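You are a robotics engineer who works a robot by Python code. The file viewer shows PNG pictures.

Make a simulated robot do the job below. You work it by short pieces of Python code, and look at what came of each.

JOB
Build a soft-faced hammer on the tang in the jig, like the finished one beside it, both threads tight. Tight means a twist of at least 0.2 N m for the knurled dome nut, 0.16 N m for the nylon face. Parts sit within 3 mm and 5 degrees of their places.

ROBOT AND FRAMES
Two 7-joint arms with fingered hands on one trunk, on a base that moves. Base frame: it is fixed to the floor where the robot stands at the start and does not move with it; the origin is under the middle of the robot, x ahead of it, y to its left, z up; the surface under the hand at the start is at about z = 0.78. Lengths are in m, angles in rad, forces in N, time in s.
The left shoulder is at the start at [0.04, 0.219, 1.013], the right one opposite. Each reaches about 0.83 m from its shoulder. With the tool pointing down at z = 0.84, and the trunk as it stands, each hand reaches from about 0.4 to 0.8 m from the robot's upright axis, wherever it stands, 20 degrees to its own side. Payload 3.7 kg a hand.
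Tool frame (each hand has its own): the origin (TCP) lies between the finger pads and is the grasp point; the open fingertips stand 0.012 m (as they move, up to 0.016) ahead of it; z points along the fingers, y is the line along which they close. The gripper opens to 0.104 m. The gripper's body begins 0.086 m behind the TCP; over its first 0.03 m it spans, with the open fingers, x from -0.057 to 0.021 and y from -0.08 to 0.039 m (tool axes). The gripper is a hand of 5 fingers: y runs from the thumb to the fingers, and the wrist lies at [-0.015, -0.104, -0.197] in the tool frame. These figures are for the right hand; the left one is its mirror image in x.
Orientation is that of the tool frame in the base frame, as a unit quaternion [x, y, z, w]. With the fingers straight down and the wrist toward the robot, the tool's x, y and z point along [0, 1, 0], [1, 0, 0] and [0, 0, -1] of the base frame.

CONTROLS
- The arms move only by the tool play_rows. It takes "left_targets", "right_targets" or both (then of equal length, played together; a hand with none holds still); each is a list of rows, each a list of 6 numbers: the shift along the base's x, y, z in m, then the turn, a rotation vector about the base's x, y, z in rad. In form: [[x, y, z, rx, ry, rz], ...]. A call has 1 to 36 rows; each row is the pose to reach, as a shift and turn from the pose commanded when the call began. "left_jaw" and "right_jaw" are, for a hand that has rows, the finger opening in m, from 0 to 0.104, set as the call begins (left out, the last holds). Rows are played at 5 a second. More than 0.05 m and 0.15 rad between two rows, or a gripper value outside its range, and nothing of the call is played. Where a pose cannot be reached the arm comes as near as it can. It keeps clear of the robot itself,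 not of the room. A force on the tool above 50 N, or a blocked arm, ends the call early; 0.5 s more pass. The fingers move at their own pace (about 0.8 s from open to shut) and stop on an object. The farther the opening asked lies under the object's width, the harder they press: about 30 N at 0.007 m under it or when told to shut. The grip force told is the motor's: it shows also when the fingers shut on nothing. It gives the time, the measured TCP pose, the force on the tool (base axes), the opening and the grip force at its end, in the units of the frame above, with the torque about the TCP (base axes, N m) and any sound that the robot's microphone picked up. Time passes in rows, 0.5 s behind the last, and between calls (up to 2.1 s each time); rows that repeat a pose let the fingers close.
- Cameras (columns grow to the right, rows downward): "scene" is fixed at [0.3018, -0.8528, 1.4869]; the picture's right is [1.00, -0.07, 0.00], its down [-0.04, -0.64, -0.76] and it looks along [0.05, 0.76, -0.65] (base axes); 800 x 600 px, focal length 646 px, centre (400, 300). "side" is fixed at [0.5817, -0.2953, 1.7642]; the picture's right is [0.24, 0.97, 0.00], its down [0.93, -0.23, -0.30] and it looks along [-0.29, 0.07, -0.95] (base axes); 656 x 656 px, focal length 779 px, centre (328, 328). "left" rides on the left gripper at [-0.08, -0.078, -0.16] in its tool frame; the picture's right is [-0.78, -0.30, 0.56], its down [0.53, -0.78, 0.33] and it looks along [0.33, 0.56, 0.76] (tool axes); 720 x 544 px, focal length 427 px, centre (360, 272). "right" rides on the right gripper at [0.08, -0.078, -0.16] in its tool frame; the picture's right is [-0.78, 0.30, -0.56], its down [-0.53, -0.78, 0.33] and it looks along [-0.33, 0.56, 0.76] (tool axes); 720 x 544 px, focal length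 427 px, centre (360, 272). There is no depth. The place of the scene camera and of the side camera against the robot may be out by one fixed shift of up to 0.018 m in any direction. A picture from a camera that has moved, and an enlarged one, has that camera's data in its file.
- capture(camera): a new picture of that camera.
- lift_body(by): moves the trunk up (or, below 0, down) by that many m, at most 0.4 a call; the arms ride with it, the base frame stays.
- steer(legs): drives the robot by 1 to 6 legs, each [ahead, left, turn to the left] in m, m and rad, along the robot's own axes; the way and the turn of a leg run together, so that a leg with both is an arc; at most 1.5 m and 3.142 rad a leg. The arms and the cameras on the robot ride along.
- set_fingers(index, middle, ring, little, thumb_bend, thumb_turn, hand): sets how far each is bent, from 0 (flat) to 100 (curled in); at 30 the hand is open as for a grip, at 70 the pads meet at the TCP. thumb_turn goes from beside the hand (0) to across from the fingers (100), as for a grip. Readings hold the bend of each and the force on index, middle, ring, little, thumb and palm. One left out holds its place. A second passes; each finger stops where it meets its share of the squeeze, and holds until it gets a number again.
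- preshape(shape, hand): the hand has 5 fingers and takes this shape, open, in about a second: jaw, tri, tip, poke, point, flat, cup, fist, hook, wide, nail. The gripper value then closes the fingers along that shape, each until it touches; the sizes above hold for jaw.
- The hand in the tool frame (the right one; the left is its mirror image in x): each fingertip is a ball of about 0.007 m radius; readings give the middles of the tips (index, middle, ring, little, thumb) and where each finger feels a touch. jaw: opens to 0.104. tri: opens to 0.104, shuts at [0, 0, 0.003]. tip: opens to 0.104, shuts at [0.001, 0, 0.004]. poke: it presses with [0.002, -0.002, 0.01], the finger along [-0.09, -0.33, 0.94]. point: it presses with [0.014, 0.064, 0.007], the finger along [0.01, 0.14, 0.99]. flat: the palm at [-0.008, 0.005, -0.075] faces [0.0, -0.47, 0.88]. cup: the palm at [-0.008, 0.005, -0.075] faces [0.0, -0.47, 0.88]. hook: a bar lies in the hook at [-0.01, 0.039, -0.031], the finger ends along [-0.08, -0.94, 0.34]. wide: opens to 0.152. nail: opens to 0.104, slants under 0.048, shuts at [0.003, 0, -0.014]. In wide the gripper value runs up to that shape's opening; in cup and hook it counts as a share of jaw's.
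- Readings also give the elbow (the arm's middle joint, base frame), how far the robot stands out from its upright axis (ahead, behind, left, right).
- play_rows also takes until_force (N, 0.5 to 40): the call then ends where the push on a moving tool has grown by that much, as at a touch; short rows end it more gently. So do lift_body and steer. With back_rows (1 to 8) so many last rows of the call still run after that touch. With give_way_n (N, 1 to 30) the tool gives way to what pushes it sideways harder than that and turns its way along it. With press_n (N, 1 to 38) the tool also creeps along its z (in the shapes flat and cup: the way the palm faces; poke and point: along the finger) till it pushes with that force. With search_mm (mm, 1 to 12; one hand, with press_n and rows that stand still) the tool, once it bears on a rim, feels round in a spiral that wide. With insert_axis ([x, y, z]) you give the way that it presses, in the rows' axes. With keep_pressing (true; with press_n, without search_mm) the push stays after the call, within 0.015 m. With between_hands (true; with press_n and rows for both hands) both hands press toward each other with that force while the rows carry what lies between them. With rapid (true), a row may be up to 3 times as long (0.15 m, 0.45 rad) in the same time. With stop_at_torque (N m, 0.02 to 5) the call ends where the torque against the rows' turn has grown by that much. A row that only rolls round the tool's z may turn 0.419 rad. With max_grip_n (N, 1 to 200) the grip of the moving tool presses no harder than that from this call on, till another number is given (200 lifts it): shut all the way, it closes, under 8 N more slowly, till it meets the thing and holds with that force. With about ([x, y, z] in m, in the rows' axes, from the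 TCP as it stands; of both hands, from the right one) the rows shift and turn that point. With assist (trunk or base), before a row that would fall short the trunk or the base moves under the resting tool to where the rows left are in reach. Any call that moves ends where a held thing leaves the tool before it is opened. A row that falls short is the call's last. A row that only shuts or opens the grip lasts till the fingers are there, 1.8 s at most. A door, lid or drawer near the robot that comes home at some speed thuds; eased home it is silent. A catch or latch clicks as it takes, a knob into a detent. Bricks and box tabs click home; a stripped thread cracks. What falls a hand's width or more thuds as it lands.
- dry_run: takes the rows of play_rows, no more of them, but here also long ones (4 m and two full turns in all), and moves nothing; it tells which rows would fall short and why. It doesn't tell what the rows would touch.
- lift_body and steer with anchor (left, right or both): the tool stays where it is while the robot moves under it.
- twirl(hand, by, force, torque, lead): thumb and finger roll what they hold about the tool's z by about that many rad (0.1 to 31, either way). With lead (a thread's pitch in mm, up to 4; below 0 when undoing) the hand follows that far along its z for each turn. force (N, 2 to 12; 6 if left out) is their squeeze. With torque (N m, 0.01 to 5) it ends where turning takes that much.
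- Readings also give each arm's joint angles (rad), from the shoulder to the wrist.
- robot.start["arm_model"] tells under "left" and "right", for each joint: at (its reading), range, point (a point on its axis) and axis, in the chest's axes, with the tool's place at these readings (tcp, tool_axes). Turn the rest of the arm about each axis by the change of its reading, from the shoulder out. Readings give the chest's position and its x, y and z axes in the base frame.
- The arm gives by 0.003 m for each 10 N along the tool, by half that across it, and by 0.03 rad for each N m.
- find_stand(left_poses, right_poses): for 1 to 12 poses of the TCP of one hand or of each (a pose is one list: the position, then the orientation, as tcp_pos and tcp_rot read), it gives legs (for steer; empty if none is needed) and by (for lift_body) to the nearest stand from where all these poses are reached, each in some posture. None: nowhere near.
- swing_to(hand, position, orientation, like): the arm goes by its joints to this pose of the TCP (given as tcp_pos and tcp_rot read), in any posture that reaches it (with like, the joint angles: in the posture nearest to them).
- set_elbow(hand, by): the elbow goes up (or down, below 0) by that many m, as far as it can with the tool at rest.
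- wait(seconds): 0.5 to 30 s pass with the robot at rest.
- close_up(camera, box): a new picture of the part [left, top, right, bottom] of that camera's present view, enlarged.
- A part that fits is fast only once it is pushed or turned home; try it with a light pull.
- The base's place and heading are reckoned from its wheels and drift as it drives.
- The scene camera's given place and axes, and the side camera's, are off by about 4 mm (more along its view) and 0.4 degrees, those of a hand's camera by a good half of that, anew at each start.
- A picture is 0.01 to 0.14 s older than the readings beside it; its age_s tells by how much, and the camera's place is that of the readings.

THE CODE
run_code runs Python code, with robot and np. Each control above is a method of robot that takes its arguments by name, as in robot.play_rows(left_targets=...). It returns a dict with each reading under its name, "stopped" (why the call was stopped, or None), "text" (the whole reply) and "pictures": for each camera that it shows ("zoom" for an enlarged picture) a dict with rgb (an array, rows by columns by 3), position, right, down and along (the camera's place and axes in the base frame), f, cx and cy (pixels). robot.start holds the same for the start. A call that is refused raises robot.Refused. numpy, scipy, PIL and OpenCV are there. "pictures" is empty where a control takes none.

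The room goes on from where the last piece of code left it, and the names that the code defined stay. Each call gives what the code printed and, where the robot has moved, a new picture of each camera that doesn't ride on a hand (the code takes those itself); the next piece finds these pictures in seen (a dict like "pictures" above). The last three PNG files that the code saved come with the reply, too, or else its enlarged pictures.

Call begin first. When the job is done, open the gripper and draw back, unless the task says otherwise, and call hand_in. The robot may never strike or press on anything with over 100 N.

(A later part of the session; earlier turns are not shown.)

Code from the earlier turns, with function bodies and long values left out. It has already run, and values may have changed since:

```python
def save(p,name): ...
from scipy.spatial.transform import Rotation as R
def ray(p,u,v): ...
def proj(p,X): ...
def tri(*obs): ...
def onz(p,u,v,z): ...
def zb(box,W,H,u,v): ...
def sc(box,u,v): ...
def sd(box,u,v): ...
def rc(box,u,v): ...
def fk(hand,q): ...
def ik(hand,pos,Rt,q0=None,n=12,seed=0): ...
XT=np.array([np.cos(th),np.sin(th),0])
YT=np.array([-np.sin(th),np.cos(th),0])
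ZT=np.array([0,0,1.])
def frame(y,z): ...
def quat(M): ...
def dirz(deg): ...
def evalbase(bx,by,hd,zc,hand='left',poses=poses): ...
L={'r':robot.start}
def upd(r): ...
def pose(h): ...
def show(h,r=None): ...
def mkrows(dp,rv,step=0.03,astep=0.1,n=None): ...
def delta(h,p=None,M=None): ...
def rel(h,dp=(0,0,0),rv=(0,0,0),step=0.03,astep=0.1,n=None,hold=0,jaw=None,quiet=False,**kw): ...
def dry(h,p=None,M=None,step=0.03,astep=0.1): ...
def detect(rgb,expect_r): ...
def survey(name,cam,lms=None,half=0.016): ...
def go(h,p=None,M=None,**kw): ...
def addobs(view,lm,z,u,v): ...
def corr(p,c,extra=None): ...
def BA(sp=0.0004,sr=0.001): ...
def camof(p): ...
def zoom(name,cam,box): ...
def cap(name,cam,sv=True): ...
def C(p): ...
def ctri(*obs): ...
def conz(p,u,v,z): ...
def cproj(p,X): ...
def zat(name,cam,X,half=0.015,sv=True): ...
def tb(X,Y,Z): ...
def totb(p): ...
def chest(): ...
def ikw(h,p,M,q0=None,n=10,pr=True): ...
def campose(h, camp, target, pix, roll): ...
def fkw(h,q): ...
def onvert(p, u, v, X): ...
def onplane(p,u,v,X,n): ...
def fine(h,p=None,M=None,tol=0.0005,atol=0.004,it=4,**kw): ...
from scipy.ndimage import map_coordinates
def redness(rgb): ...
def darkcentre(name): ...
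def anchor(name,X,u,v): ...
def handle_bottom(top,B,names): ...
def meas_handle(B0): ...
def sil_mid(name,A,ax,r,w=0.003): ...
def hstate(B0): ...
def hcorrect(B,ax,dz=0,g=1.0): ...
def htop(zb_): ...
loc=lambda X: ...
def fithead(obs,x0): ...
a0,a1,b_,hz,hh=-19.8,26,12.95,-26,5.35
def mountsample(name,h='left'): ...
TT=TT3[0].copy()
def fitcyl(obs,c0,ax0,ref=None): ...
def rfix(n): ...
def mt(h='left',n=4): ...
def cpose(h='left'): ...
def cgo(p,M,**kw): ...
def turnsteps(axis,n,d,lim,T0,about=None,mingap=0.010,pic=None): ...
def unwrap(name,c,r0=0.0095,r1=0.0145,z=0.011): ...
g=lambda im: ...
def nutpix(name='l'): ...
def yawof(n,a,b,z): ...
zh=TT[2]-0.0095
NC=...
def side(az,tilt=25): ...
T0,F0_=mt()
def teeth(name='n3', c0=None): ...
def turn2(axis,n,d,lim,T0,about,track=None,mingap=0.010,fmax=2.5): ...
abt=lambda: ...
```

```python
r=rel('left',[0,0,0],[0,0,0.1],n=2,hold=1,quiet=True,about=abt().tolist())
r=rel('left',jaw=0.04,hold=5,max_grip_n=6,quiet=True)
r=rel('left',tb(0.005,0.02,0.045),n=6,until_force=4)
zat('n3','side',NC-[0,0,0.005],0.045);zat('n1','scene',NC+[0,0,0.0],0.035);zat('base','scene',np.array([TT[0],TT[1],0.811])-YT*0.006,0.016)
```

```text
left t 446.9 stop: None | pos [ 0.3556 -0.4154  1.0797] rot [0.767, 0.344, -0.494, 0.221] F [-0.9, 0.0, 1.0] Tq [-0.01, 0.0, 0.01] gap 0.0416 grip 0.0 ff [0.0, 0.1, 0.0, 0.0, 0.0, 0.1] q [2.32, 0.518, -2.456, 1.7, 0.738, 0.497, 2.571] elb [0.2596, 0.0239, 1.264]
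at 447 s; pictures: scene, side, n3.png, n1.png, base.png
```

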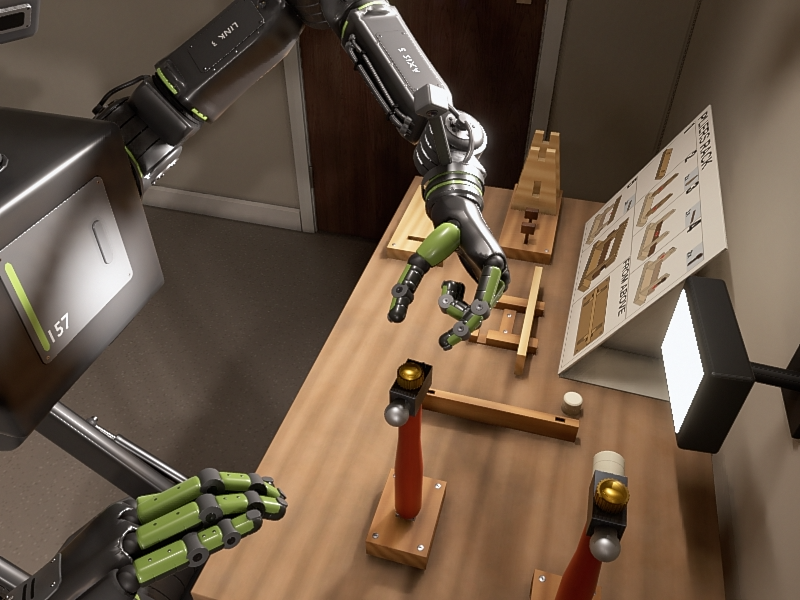

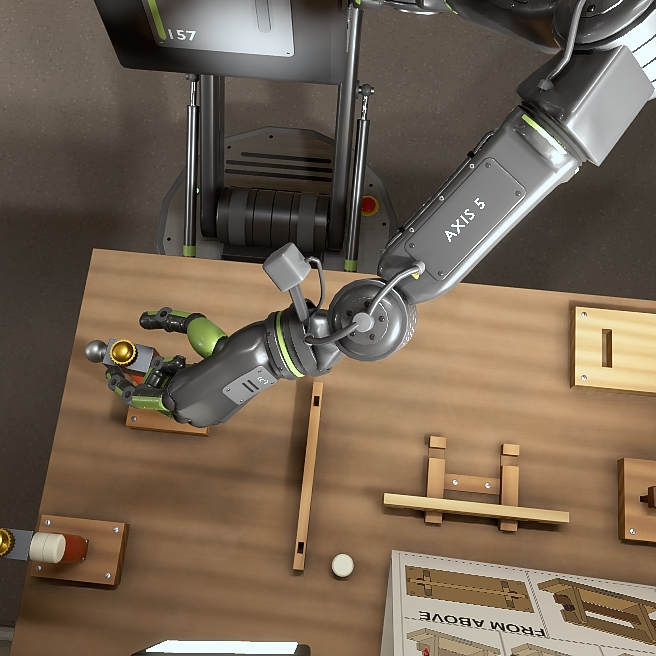

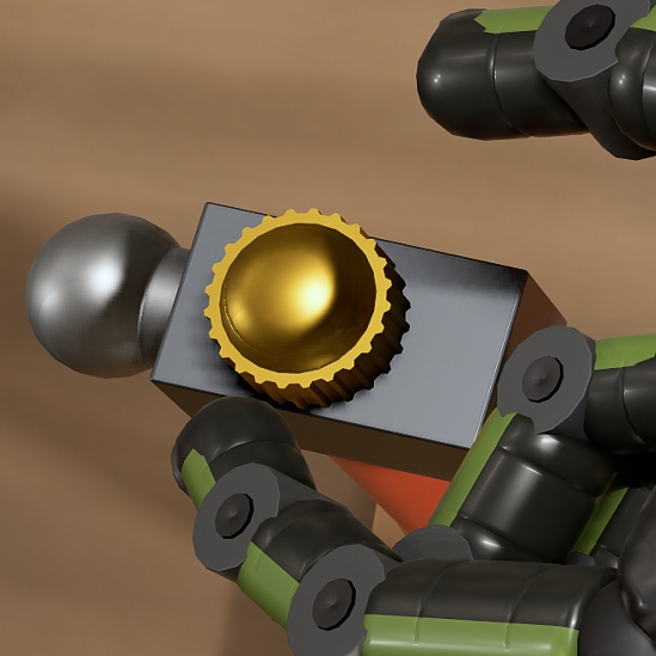

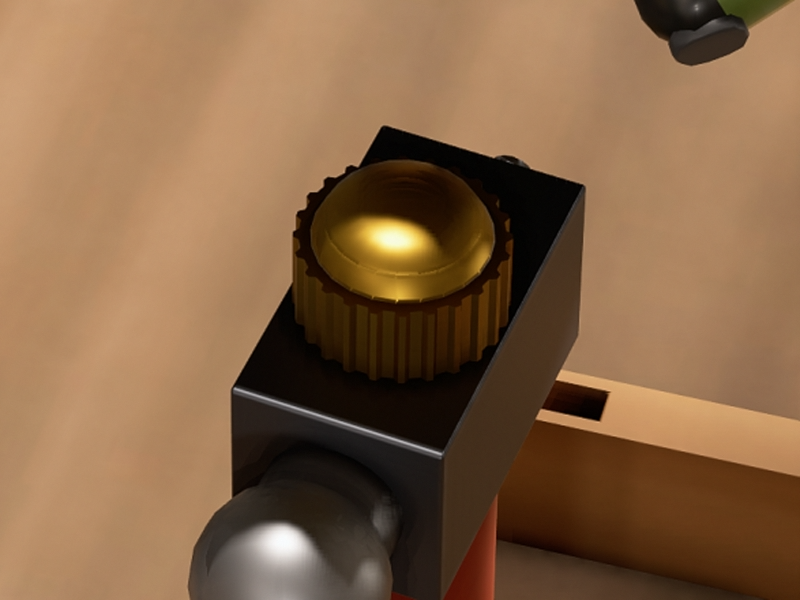

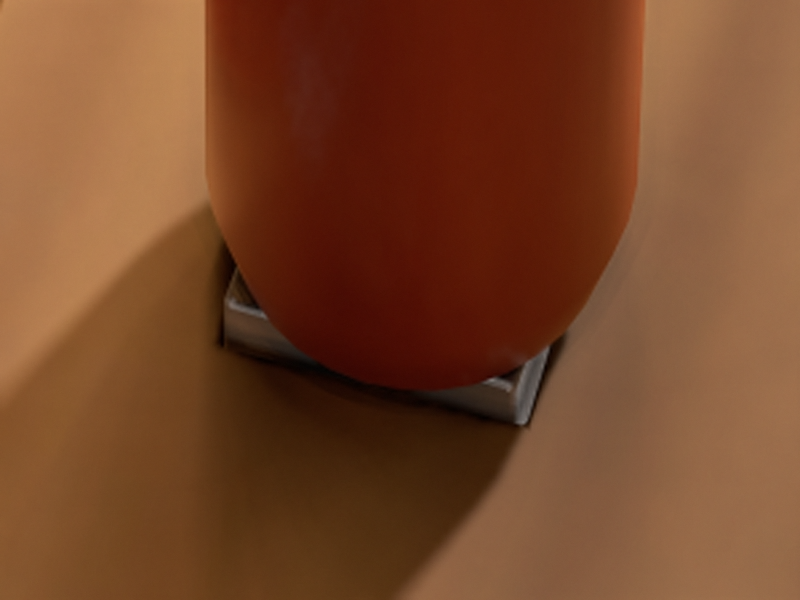

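```python
top,bot,rv,Rm=fithead([('n1',(a1,b_,0),384,125),('n1',(a1,-b_,0),585,185),('n1',(a0,-b_,0),443,456),('n1',(a0,b_,0),232,389),('n3',(a0,b_,0),206,202),('n3',(a1,b_,0),528,270),('n3',(a0,-b_,0),151,378),('n3',(a1,-b_,0),472,449)],TT+[0,0,-0.009])
print(np.degrees(rv[2]),teeth())
Mq=frame(dirz(-20+np.degrees(rv[2])),-ZT)
go('left',NC+tb(0,0.04,0.07),side(0,45))
go('left',NC+tb(0,0.0,0.06),Mq)
r=upd(robot.preshape(shape='tri',hand='left'));r=rel('left',jaw=0.044,hold=3,quiet=True)
cgo(top+[0,0,0.025]+Mq[:,1]*0.0008,Mq,step=0.008,hold=1,quiet=True)
cgo(top+[0,0,-0.009]+Mq[:,1]*0.0008,Mq,step=0.004,hold=2,until_force=3)
T0,F0_=mt();print(T0)
for g_ in (6,14,24):
    r=rel('left',jaw=0.0,hold=8,max_grip_n=g_);print(r.get('left_touch'),r.get('left_mean force'))
    if r['stopped']: break
zat('n1','scene',NC+[0,0,0.0],0.04)
```

```text
rms 1.44 max 2.8 top [-0.34  0.2  -9.67] bottom [ -0.18   0.06 -35.67] rot(tb) [-0.0049 -0.0066 -0.1125]
-6.445714773750026 (np.float64(0.2), np.float64(0.0), 0.47, np.float64(0.289))
left t 448.3 stop: None | pos [ 0.355  -0.4038  1.0932] rot [0.765, 0.478, -0.368, 0.226] F [-0.6, -0.2, -0.2] Tq [0.03, -0.06, 0.02] gap 0.0416 grip 0.2 ff [0.0, 0.0, 0.0, 0.0, 0.0, 0.1] q [2.62, 0.424, -2.569, 1.894, 0.538, 0.164, 2.943] elb [0.198, 0.0179, 1.3259]
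  !! short by [0.0003 0.0061 0.005 ] [ 0.0967 -0.0477  0.1072]
left t 448.8 stop: None | pos [ 0.3551 -0.4058  1.0921] rot [0.768, 0.478, -0.363, 0.224] F [0.1, 0.9, 0.0] Tq [0.0, 0.0, 0.02] gap 0.0416 grip 0.0 ff [0.1, 0.1, 0.0, 0.1, 0.0, 0.0] q [2.625, 0.412, -2.571, 1.894, 0.539, 0.161, 2.943] elb [0.1956, 0.0182, 1.3303]
  !! short by [-0.0135 -0.0295 -0.0039] [ 0.7883 -0.3938 -0.0039]
  cerr [ -0.1 -31.3 -38.4] [ 0.8603 -0.0973 -0.0021]
left t 453.7 stop: None | pos [ 0.3533 -0.4094  1.0856] rot [0.779, 0.478, -0.342, 0.218] F [0.7, 0.0, 0.7] Tq [0.03, -0.05, -0.02] gap 0.0444 grip 0.0 ff [0.1, 0.0, 0.0, 0.1, 0.0, 0.1] q [2.628, 0.38, -2.574, 1.897, 0.532, 0.14, 2.934] elb [0.1945, 0.0068, 1.3346]
  cerr [ -0.2 -27.8 -67.3] [ 0.8317 -0.0858  0.0077]
[ 0.0025 -0.0025 -0.0125]
left t 459.4 stop: None | pos [ 0.3536 -0.4095  1.0857] rot [0.779, 0.478, -0.342, 0.218] F [1.0, 0.7, 0.0] Tq [0.0, -0.01, -0.02] gap 0.0 grip 5.6 ff [0.1, 0.1, 0.1, 0.1, 0.0, 0.1] q [2.628, 0.379, -2.574, 1.895, 0.532, 0.14, 2.934] elb [0.1945, 0.0068, 1.3346]
None [-0.08, -0.05, -0.07]
left t 462.1 stop: None | pos [ 0.3536 -0.4095  1.0857] rot [0.779, 0.478, -0.342, 0.218] F [0.1, -0.5, 0.6] Tq [-0.03, 0.01, 0.01] gap 0.0 grip 13.9 ff [0.1, 0.0, 0.1, 0.0, 0.0, 0.0] q [2.628, 0.379, -2.574, 1.895, 0.532, 0.14, 2.934] elb [0.1945, 0.0068, 1.3346]
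None [-0.19, -0.02, -0.12]
left t 464.7 stop: None | pos [ 0.3536 -0.4095  1.0857] rot [0.779, 0.478, -0.342, 0.218] F [-0.5, -0.1, -0.3] Tq [-0.03, -0.04, -0.05] gap 0.0 grip 24.0 ff [0.1, 0.0, 0.0, 0.1, 0.1, 0.0] q [2.628, 0.379, -2.574, 1.895, 0.534, 0.14, 2.934] elb [0.1945, 0.0068, 1.3346]
None [-0.07, 0.07, -0.07]
at 465 s; pictures: scene, side, n1.png
```

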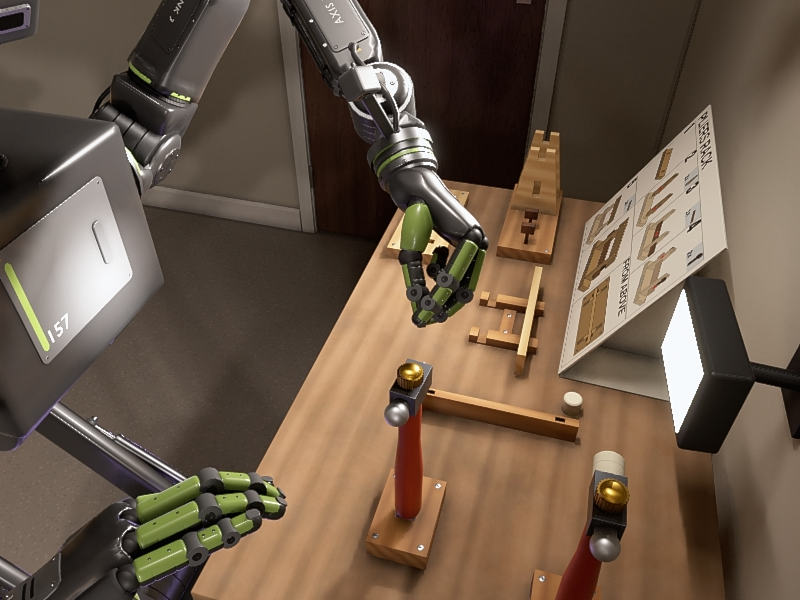

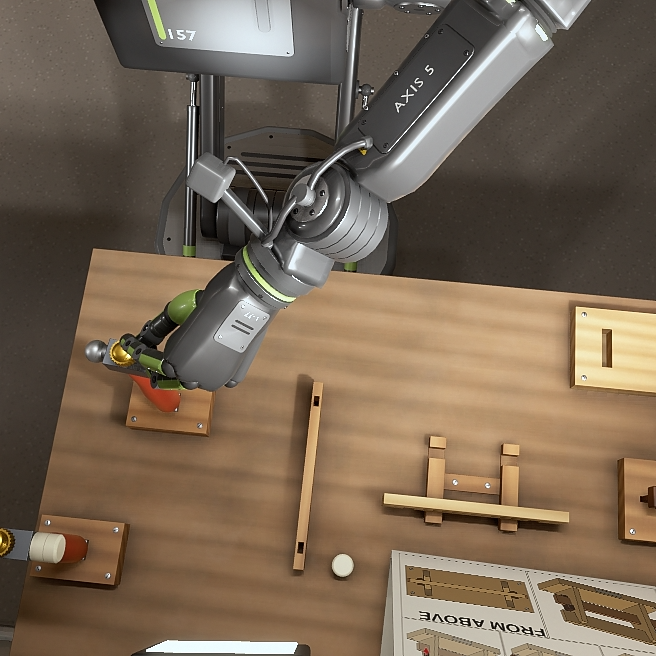

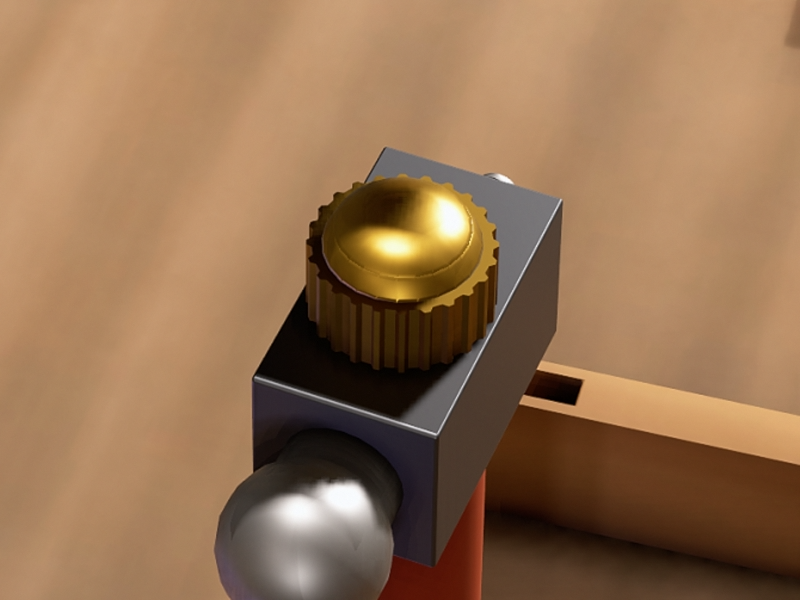

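```python
class Short(Exception): pass
def go(h,p=None,M=None,**kw):
    dp,rv=delta(h,p,M);r=rel(h,dp,rv,**kw);e,er=delta(h,p,M)
    if np.linalg.norm(e)>0.006 or np.linalg.norm(er)>0.03 or r['stopped']: raise Short((r['stopped'],e,er))
    return r
def cgo(p,M,**kw):
    p0,M0_=cpose();r=rel('left',np.array(p)-p0,R.from_matrix(M@M0_.T).as_rotvec(),**kw)
    p0,M0_=cpose();e=p-p0;er=R.from_matrix(M@M0_.T).as_rotvec();print('  cerr',np.round(totb(e)*1000,1),np.round(totb(er),4))
    if np.linalg.norm(e)>0.006 or np.linalg.norm(er)>0.03 or r['stopped']: raise Short((r['stopped'],e,er))
    return r
r=rel('left',tb(0,0.06,0.03),n=4,jaw=0.044,max_grip_n=6)
r=upd(robot.set_elbow(hand='left',by=-0.15));show('left')
d=dry('left',NC+tb(0,0.07,0.08),Mq)
```

```text
left t 465.4 stop: None | pos [ 0.3547 -0.4049  1.0898] rot [0.779, 0.475, -0.342, 0.223] F [0.0, 0.1, 0.3] Tq [0.0, -0.02, 0.0] gap 0.024 grip 0.0 ff [0.0, 0.0, 0.0, 0.0, 0.1, 0.0] q [2.632, 0.401, -2.576, 1.906, 0.527, 0.138, 2.922] elb [0.1935, 0.0148, 1.3311]
left t 466.1 stop: None | pos [ 0.3551 -0.4047  1.09  ] rot [0.779, 0.475, -0.342, 0.223] F [-0.1, -0.9, -0.1] Tq [0.0, 0.02, 0.02] gap 0.0432 grip 0.1 ff [0.0, 0.0, 0.0, 0.1, 0.1, 0.2] q [2.634, 0.403, -2.578, 1.904, 0.527, 0.14, 2.922] elb [0.1933, 0.0123, 1.3337]
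left hand would fall short: row 1, 2, 3, 4, 5, 6, 7, 8, 9 (row 1: joint 3, 7 at its end (1 is at the shoulder); short by 0.005 m and 0.087 rad; another posture of the arm reaches the last pose; with assist the robot looks for a place from which the rows are in reach)
left fingertips at the last pose, as now bent (base frame): [[0.387, -0.39, 1.102], [0.394, -0.375, 1.102], [0.37, -0.343, 1.162], [0.374, -0.333, 1.168], [0.338, -0.356, 1.103]]
at 466 s; pictures: scene, side
```

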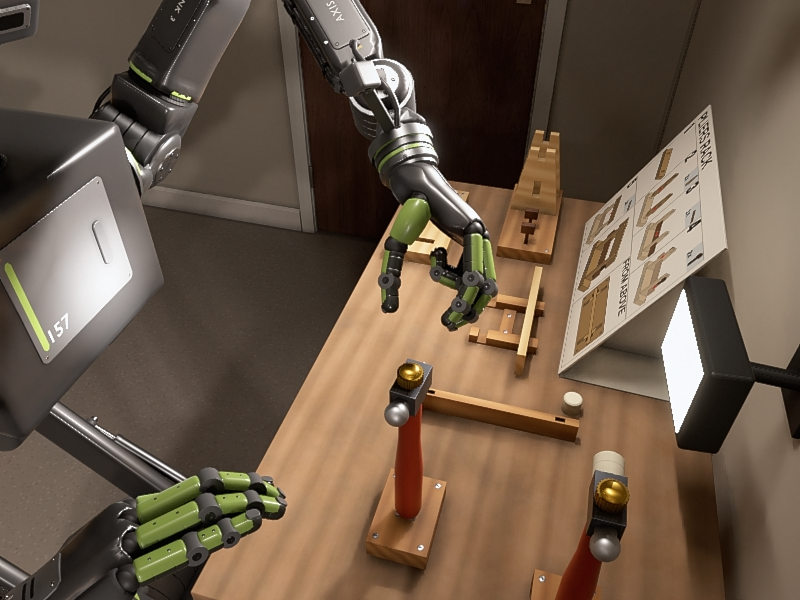

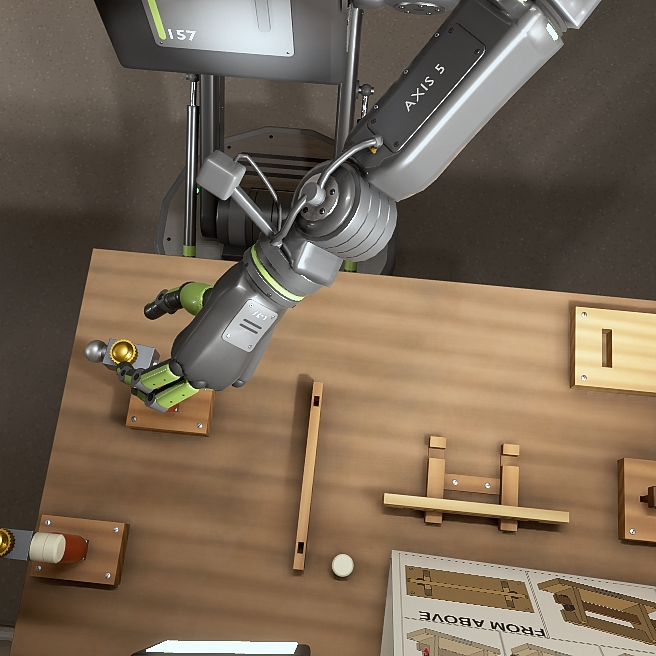

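```python
q0=np.array(L['r']['left_joint angles'])
pt=NC+tb(0,0.08,0.10);q1=ikw('left',pt,Mq,q0=np.array([2.391,0.347,-1.939,1.693,1.703,-1.236,1.286]))[0]
for t in np.linspace(0,1,9):
    p,M,pts=fkw('left',q0+(q1-q0)*t);tips=np.array(L['r']['left_fingertips'])@M.T+p
    print(np.round(totb(p-NC),3),'lowest tip',np.round(tips[:,2].min()-NC[2],3))
```

```text
[ 2.42  0.39 -1.89  1.62  1.78 -1.26  1.07] m0.55 elb(tb) [0.22 0.07 1.3 ] wr [ 0.37 -0.19  1.33]
[0.001 0.037 0.061] lowest tip 0.053
[0.033 0.027 0.09 ] lowest tip 0.081
[0.058 0.026 0.112] lowest tip 0.099
[0.076 0.032 0.126] lowest tip 0.111
[0.084 0.042 0.13 ] lowest tip 0.115
[0.081 0.054 0.127] lowest tip 0.112
[0.066 0.064 0.118] lowest tip 0.105
[0.038 0.073 0.107] lowest tip 0.098
[-0.    0.08  0.1 ] lowest tip 0.095
at 466 s; pictures: none, as the robot has not moved
```

```python
for t in [0.3,0.65,1]:
    q=q0+(q1-q0)*t;p,M,_=fkw('left',q)
    r=upd(robot.swing_to(hand='left',position=p.tolist(),orientation=quat(M),like=q.tolist()));show('left')
d=dry('left',top+[0,0,0.03],Mq)
```

```text
left t 467.6 stop: None | pos [ 0.4124 -0.4311  1.1458] rot [0.778, 0.492, -0.187, 0.343] F [0.2, -0.3, 0.1] Tq [0.03, 0.0, 0.02] gap 0.0435 grip 0.1 ff [0.1, 0.1, 0.0, 0.0, 0.0, 0.0] q [2.541, 0.435, -2.33, 1.826, 0.944, -0.309, 2.288] elb [0.2138, 0.0091, 1.3173]
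left t 468.9 stop: None | pos [ 0.4353 -0.4097  1.1537] rot [0.779, 0.567, -0.04, 0.265] F [-0.5, -0.1, -0.4] Tq [-0.01, -0.01, 0.0] gap 0.0435 grip 0.0 ff [0.1, 0.0, 0.0, 0.1, 0.0, 0.0] q [2.442, 0.431, -2.056, 1.728, 1.307, -0.829, 1.702] elb [0.2358, 0.0016, 1.302]
left t 470.3 stop: None | pos [ 0.3684 -0.361   1.1288] rot [0.849, 0.528, 0.0, -0.001] F [-0.1, -0.5, 0.4] Tq [0.01, 0.0, -0.01] gap 0.0435 grip 0.1 ff [0.0, 0.0, 0.0, 0.1, 0.0, 0.1] q [2.379, 0.405, -1.831, 1.621, 1.744, -1.304, 1.082] elb [0.2405, -0.0094, 1.2973]
every row is in reach
left fingertips at the last pose, as now bent (base frame): [[0.364, -0.457, 1.054], [0.372, -0.442, 1.054], [0.347, -0.41, 1.114], [0.351, -0.4, 1.12], [0.315, -0.422, 1.055]]
at 470 s; pictures: scene, side
```

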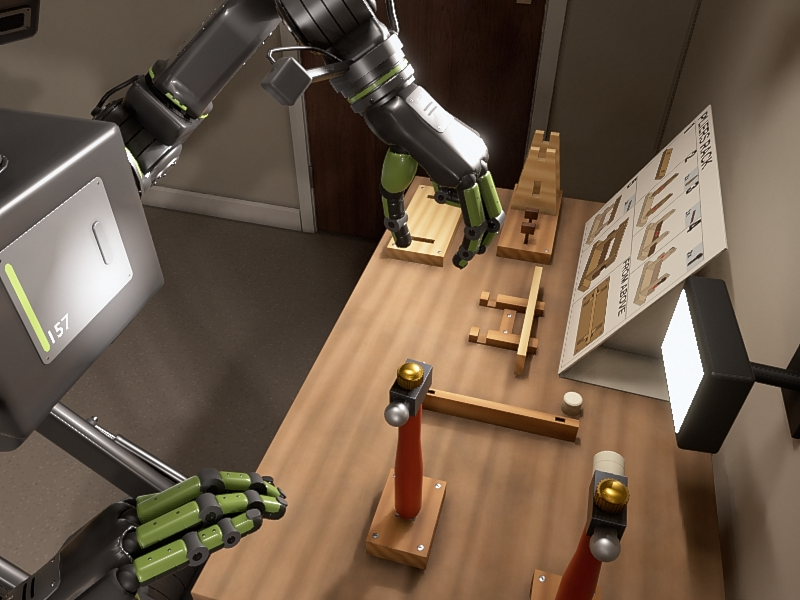

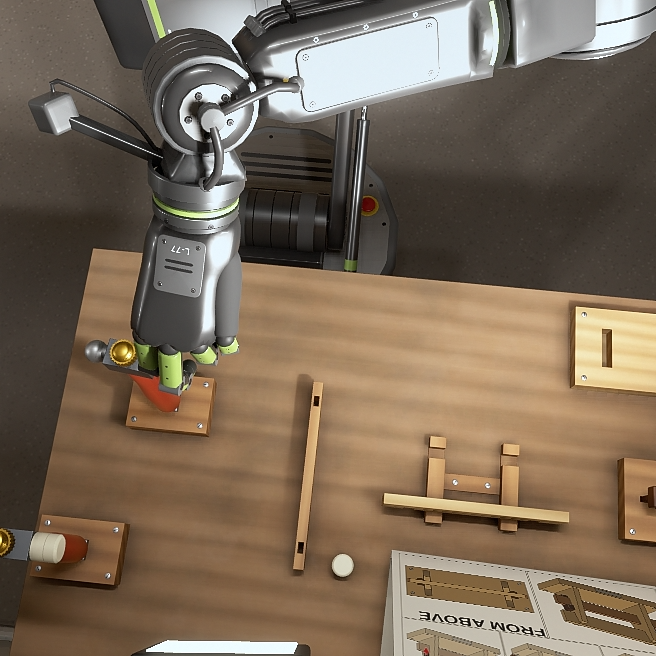

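```python
cgo(top+[0,0,0.06]+Mq[:,1]*0.0008,Mq,step=0.02,quiet=True)
cgo(top+[0,0,0.025]+Mq[:,1]*0.0008,Mq,step=0.008,hold=1,quiet=True)
cgo(top+[0,0,-0.009]+Mq[:,1]*0.0008,Mq,step=0.004,hold=2,until_force=3)
T0,F0_=mt();print(T0)
for g_ in (6,14,22):
    r=rel('left',jaw=0.0,hold=8,max_grip_n=g_);print(r.get('left_touch'),r.get('left_mean force'))
    if r['stopped']: raise Short()
t,i=turn2(ZT,7,0.035,0.24,T0,lambda:np.zeros(3),mingap=0.014)
zat('base','scene',np.array([TT[0],TT[1],0.811])-YT*0.006,0.016);zat('n1','scene',NC+[0,0,0.0],0.04)
```

```text
cerr [0.  2.3 1.7] [-0.0029 -0.0023  0.0078]
  cerr [-0.6 -1.  -0.8] [ 0.0045 -0.0009 -0.0009]
left t 475.7 stop: None | pos [ 0.3437 -0.4342  1.0188] rot [0.85, 0.527, -0.001, 0.001] F [0.1, 0.0, 0.2] Tq [-0.02, -0.02, 0.03] gap 0.0435 grip 0.0 ff [0.1, 0.0, 0.0, 0.0, 0.0, 0.1] q [2.236, 0.201, -1.923, 1.691, 1.559, -1.147, 1.395] elb [0.2576, -0.0788, 1.27]
  cerr [ 1.5 -0.   0.5] [ 0.0037 -0.0018  0.0007]
[ 0.     0.    -0.005]
left t 480.4 stop: None | pos [ 0.3439 -0.4343  1.0187] rot [0.85, 0.527, -0.001, 0.001] F [-0.1, -0.2, -0.5] Tq [-0.01, 0.01, 0.0] gap 0.0225 grip 6.1 ff [2.4, 3.4, 0.0, 0.1, 5.6, 0.0] q [2.236, 0.201, -1.923, 1.691, 1.557, -1.147, 1.395] elb [0.2592, -0.0808, 1.2707]
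[[-0.0091, 0.0128, 0.0041], [0.0096, 0.0125, 0.0043], None, None, [0.0005, -0.0125, 0.0036]] [0.07, -0.15, 0.08]
left t 482.2 stop: None | pos [ 0.344  -0.4343  1.0187] rot [0.85, 0.527, 0.0, 0.0] F [0.1, 0.1, 0.1] Tq [-0.01, -0.03, 0.01] gap 0.0213 grip 14.4 ff [6.0, 7.1, 0.0, 0.1, 12.8, 0.0] q [2.236, 0.201, -1.923, 1.691, 1.557, -1.148, 1.395] elb [0.2589, -0.086, 1.2713]
[[-0.0085, 0.0126, 0.0038], [0.0076, 0.0135, 0.0041], None, None, [0.0001, -0.0134, 0.0032]] [0.26, 0.02, -0.23]
left t 484.1 stop: None | pos [ 0.344  -0.4343  1.0186] rot [0.85, 0.527, 0.0, 0.0] F [-0.6, 0.0, -0.1] Tq [-0.03, 0.0, 0.03] gap 0.0199 grip 21.6 ff [9.9, 10.6, 0.0, 0.0, 20.5, 0.0] q [2.236, 0.201, -1.923, 1.691, 1.557, -1.148, 1.396] elb [0.2596, -0.0825, 1.27]
[[-0.0093, 0.013, 0.0026], [0.008, 0.0122, 0.0045], None, None, [-0.0005, -0.0128, 0.0032]] [0.1, 0.03, -0.02]
0 None twist 0.018 F [-0.2 -0.3  0.1] 21.5 0.0199 [10.5, 10.3, 0.1, 0.0, 20.6, 0.0] tips [[-9.0, 17.5, 3.3], [0.3, -18.2, 2.6]] 
1 None twist 0.045 F [ 0.2 -0.   0.3] 22.5 0.0199 [10.0, 11.0, 0.0, 0.2, 20.7, 0.0] tips [[-9.0, 17.5, 3.3], [0.3, -18.2, 2.6]] 
2 None twist 0.055 F [ 0.4 -0.1  0. ] 22.0 0.0198 [9.7, 11.6, 0.0, 0.0, 21.2, 0.0] tips [[-9.0, 17.5, 3.3], [1.1, -18.4, 3.2]] 
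3 None twist 0.105 F [ 0.4 -0.6  0.3] 22.1 0.0198 [9.6, 12.3, 0.0, 0.1, 21.6, 0.0] tips [[-7.8, 16.6, 2.6], [1.0, -17.9, 4.0]] 
4 None twist 0.198 F [-0.1 -0.9  0.1] 21.9 0.0192 [9.7, 12.6, 0.1, 0.0, 22.1, 0.1] tips [[-7.9, 17.6, 2.5], [1.2, -17.9, 2.0]] 
5 None twist 0.235 F [ 0.4 -1.1  0.4] 21.8 0.019 [9.5, 13.2, 0.1, 0.0, 22.4, 0.1] tips [[-8.1, 15.9, 3.0], [1.9, -17.7, 3.1]] 
6 None twist 0.328 F [ 0.9 -1.2  0.5] 21.9 0.0196 [9.8, 13.8, 0.0, 0.0, 22.3, 0.0] tips [[-8.1, 15.9, 3.0], [0.8, -18.2, 3.3]]
at 500 s; pictures: scene, side, base.png, n1.png
```

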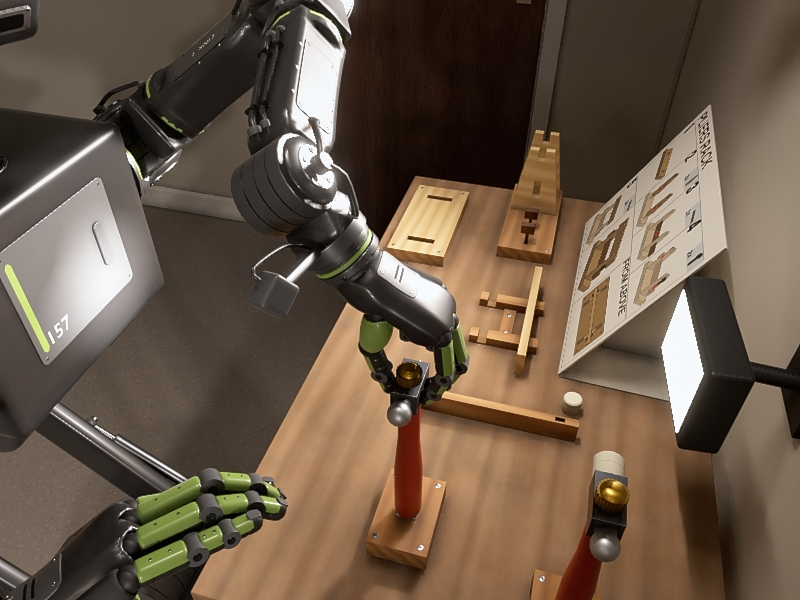

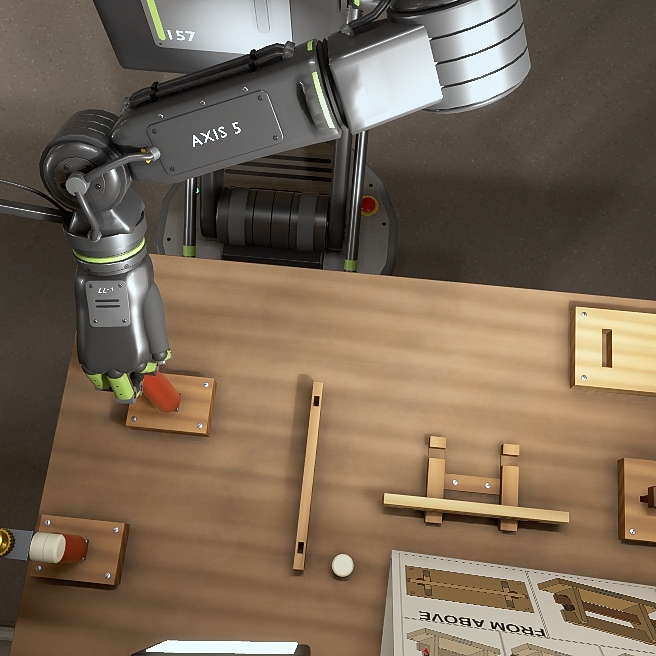

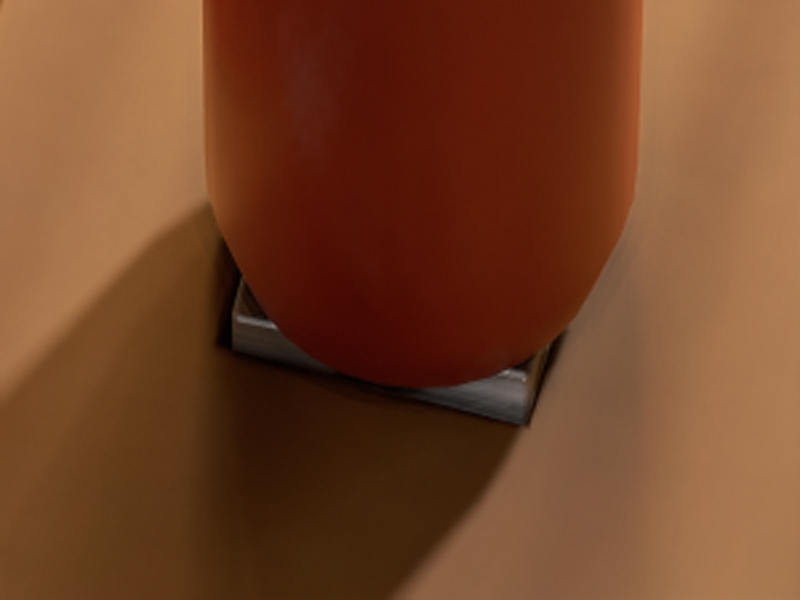

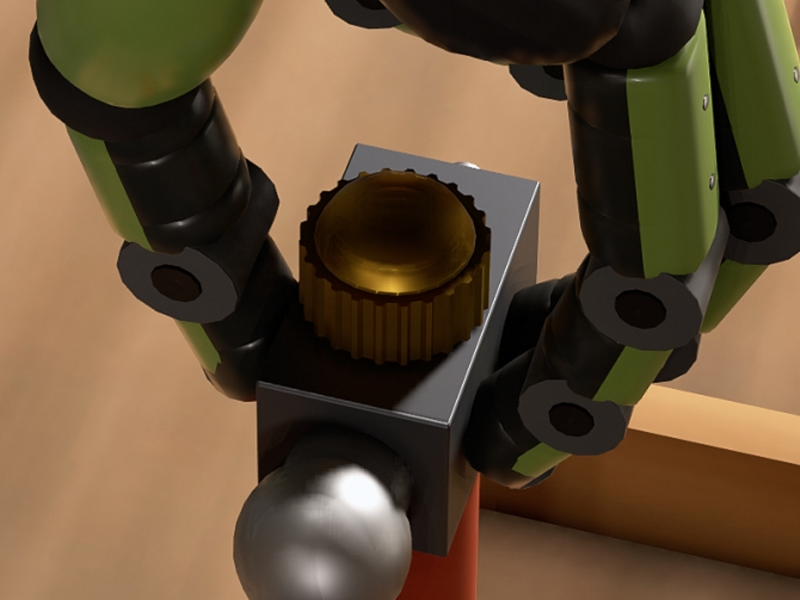

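```python
print('prev',yawof('n1',(258,381),(449,424),zh),yawof('n1',(357,144),(540,181),zh),yawof('n1',(258,381),(357,144),zh),yawof('n1',(449,424),(540,181),zh))
print(C('n1')['rgb'].shape, C('n1')['f'],C('n1')['cx'],C('n1')['cy'])
r=upd(robot.wait(seconds=10));show('left')
print(mt())
zat('n1b','scene',top,0.035);zat('n2b','side',top,0.04)
zat('base','scene',np.array([TT[0],TT[1],0.811])-YT*0.006,0.016)
```

```text
prev (np.float64(-0.30404598319193704), np.float64(0.025532628027986486)) (np.float64(0.4613914044039754), np.float64(0.02561207400842936)) (np.float64(89.42597567661262), np.float64(0.04483596064006281)) (np.float64(89.33016581501873), np.float64(0.045178535417599766))
Traceback (most recent call last):
  File "code118", line 2, in <module>
    print(C('n1')['rgb'].shape, C('n1')['f'],C('n1')['cx'],C('n1')['cy'])
          ~~~~~~~^^^^^^^
KeyError: 'rgb'
at 500 s; pictures: none, as the robot has not moved
```

```python
r=upd(robot.wait(seconds=10));show('left')
print(mt())
zat('n1b','scene',top,0.035);zat('n2b','side',top,0.04)
zat('base','scene',np.array([TT[0],TT[1],0.811])-YT*0.006,0.016)
print(C('n1')['f'],C('n1')['cx'],C('n1')['cy'],C('n1b')['f'],C('n1b')['cx'],C('n1b')['cy'])
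```

```text
left t 510.0 stop: None | pos [ 0.3425 -0.4355  1.0179] rot [0.782, 0.623, -0.001, -0.002] F [0.5, -0.7, -0.1] Tq [0.0, -0.03, -0.33] gap 0.0195 grip 22.4 ff [9.3, 13.8, 0.1, 0.0, 22.5, 0.1] q [2.257, 0.117, -1.939, 1.639, 1.59, -1.272, 1.602] elb [0.2481, -0.1057, 1.2773]
(array([-0.0225,  0.0075, -0.2775]), array([ 0.9975, -0.585 ,  0.205 ]))
4623.9 328.4 -270.6 5279.1 316.6 -354.8
at 512 s; pictures: scene, side, n1b.png, n2b.png, base.png
```

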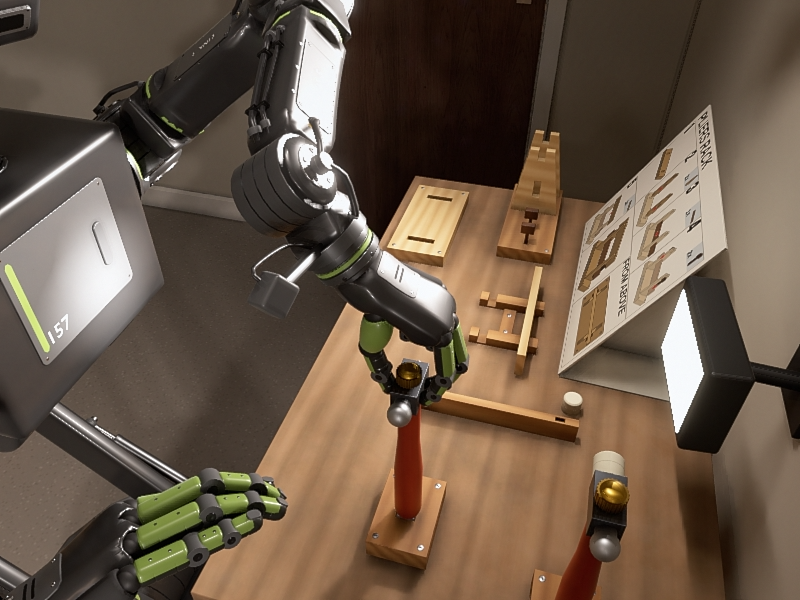

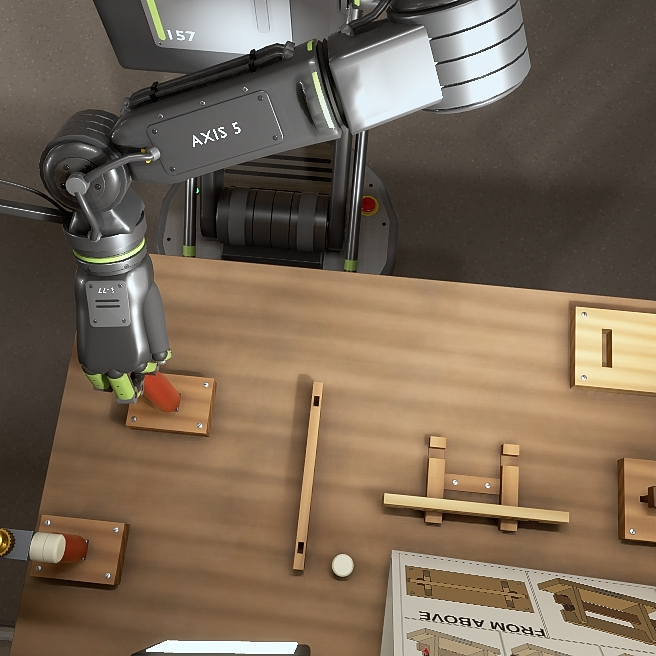

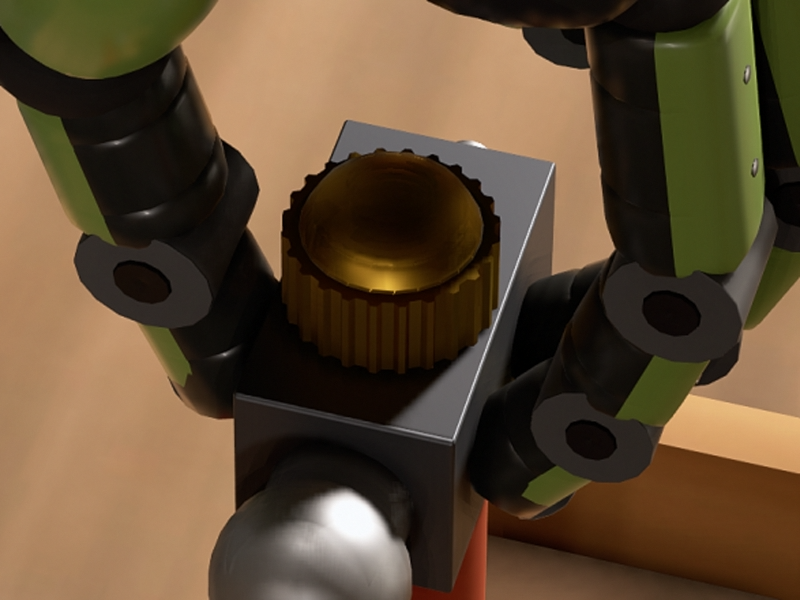

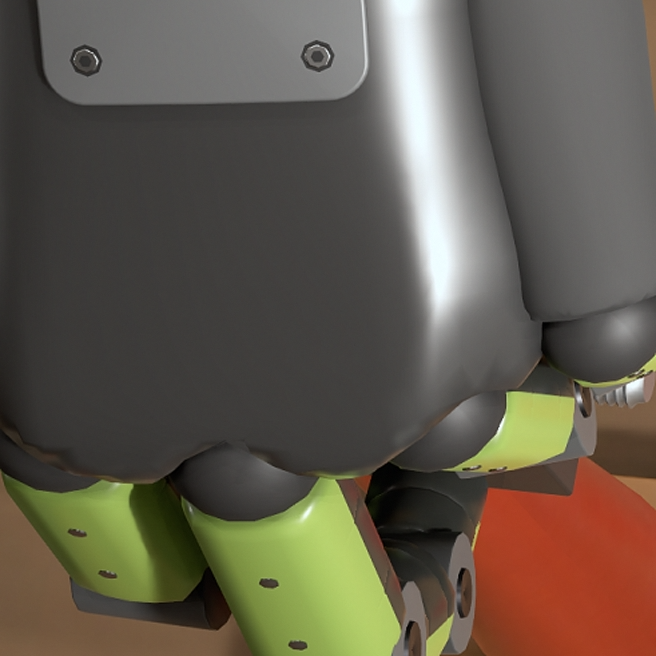

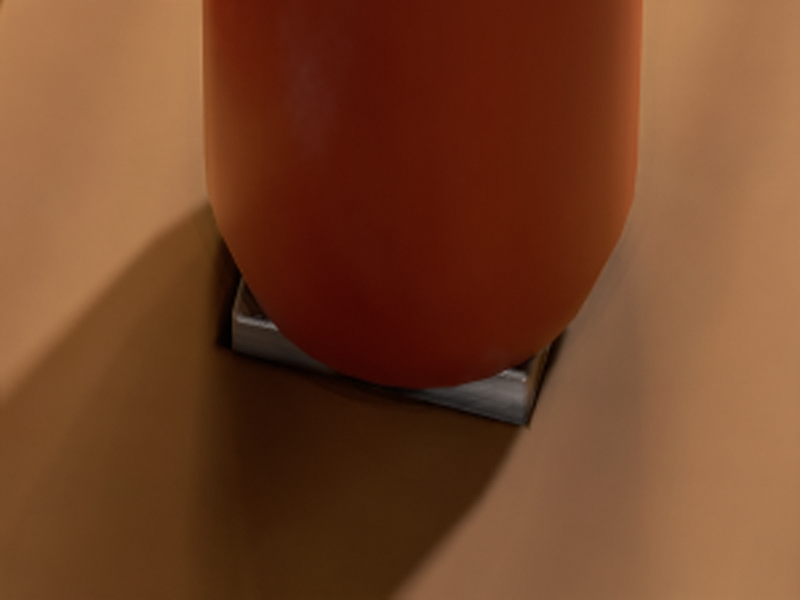

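```python
def hy(n,fl,fr,bl,br):
    a=[yawof(n,fl,fr,zh)[0],yawof(n,bl,br,zh)[0],yawof(n,fl,bl,zh)[0]-90,yawof(n,fr,br,zh)[0]-90]
    c=np.mean([conz(n,*q,zh) for q in (fl,fr,bl,br)],0)
    print('head yaw',np.round(a,2),'weighted',round((a[0]+a[1]+3*a[2]+3*a[3])/8,2),'centre-TT',np.round(totb(c-TT)*1000,1))
hy('n1',(258,381),(449,424),(357,144),(540,181))
hy('n1b',(235,394),(453,442),(347,120),(555,162))
print(yawof('base',(234,317),(528,374),0.8115))
```

```text
head yaw [-0.3   0.46 -0.57 -0.67] weighted -0.45 centre-TT [-1.4  4.1 -9.5]
head yaw [ 0.06  0.49 -0.23 -0.26] weighted -0.12 centre-TT [-1.5  3.6 -9.5]
(np.float64(4.121973404890241), np.float64(0.021459560302137817))
at 512 s; pictures: none, as the robot has not moved
```

```python
for i in range(2):
    r=rel('left',[0,0,0],ZT*0.025,n=2,hold=2,quiet=True,about=list(map(float,abt())))
    Tq,F=mt(n=4);print(i,r['stopped'],np.round(Tq,3),np.round(F,2),L['r']['left_finger forces'],L['r']['left_finger_gap'])
    if abs(Tq[2])>0.42 or np.linalg.norm(F)>2.5: break
zat('n1b','scene',top,0.035)
```

```text
0 None [-0.015  0.022 -0.318] [ 0.5  -0.81 -0.26] [8.8, 13.4, 0.0, 0.1, 21.7, 0.1] 0.019
1 None [-0.03  -0.008 -0.282] [ 0.9  -0.22 -3.2 ] [8.1, 14.1, 0.0, 0.0, 21.4, 0.1] 0.0187
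at 518 s; pictures: scene, side, n1b.png
```

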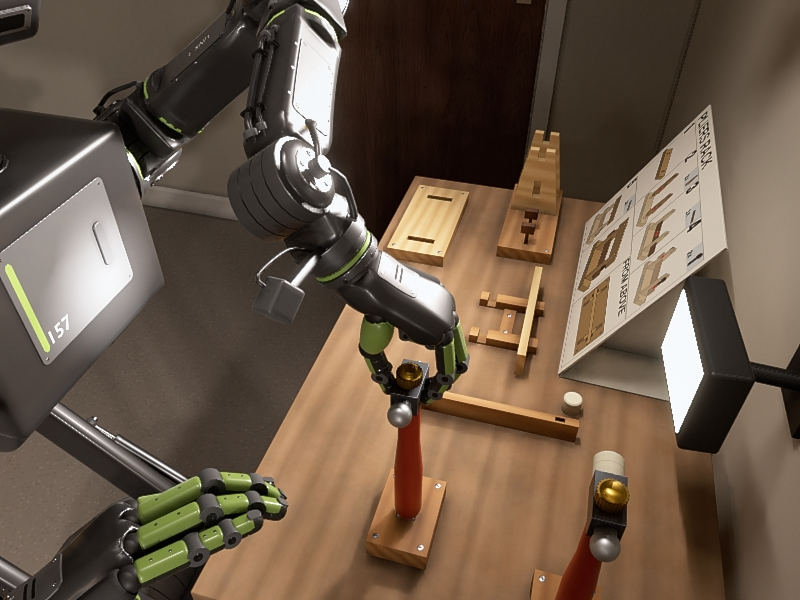

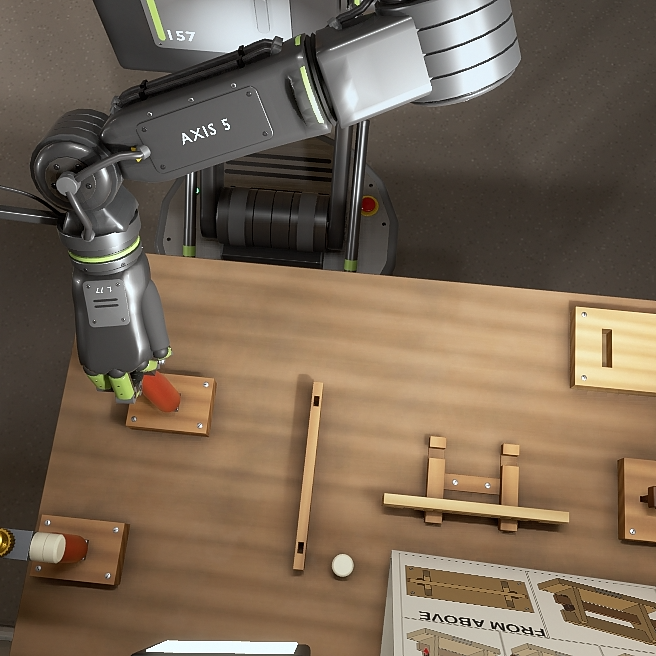

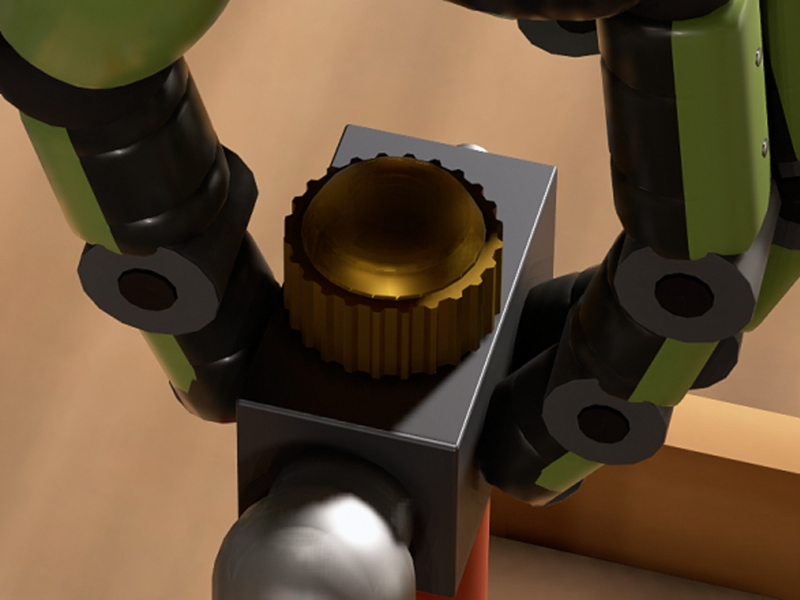

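```python
for i in range(5):
    r=rel('left',[0,0,-0.0002 if i<2 else 0],-ZT*0.03,n=2,hold=1,quiet=True,about=list(map(float,abt())))
    Tq,F=mt(n=2);print(i,r['stopped'],np.round(Tq,3),np.round(F,2),L['r']['left_finger forces'],L['r']['left_finger_gap'])
    if abs(Tq[2])<0.06: break
zat('n1b','scene',top,0.035)
```

```text
0 None [ 0.01   0.005 -0.23 ] [ 0.68  0.55 -3.36] [8.8, 12.6, 0.0, 0.0, 20.8, 0.0] 0.0187
1 None [-0.02  -0.015 -0.21 ] [ 0.61  0.4  -0.64] [7.8, 12.9, 0.1, 0.1, 20.4, 0.1] 0.0181
2 None [-0.02  -0.005 -0.18 ] [ 0.9   0.14 -0.64] [8.9, 12.2, 0.0, 0.1, 20.5, 0.1] 0.018
3 None [-0.005 -0.025 -0.13 ] [0.34 0.   0.05] [8.4, 12.3, 0.0, 0.0, 20.6, 0.0] 0.0189
4 None [-0.02  0.01  0.  ] [ 0.39  0.1  -0.02] [8.9, 12.3, 0.0, 0.1, 20.9, 0.1] 0.019
at 527 s; pictures: scene, side, n1b.png
```

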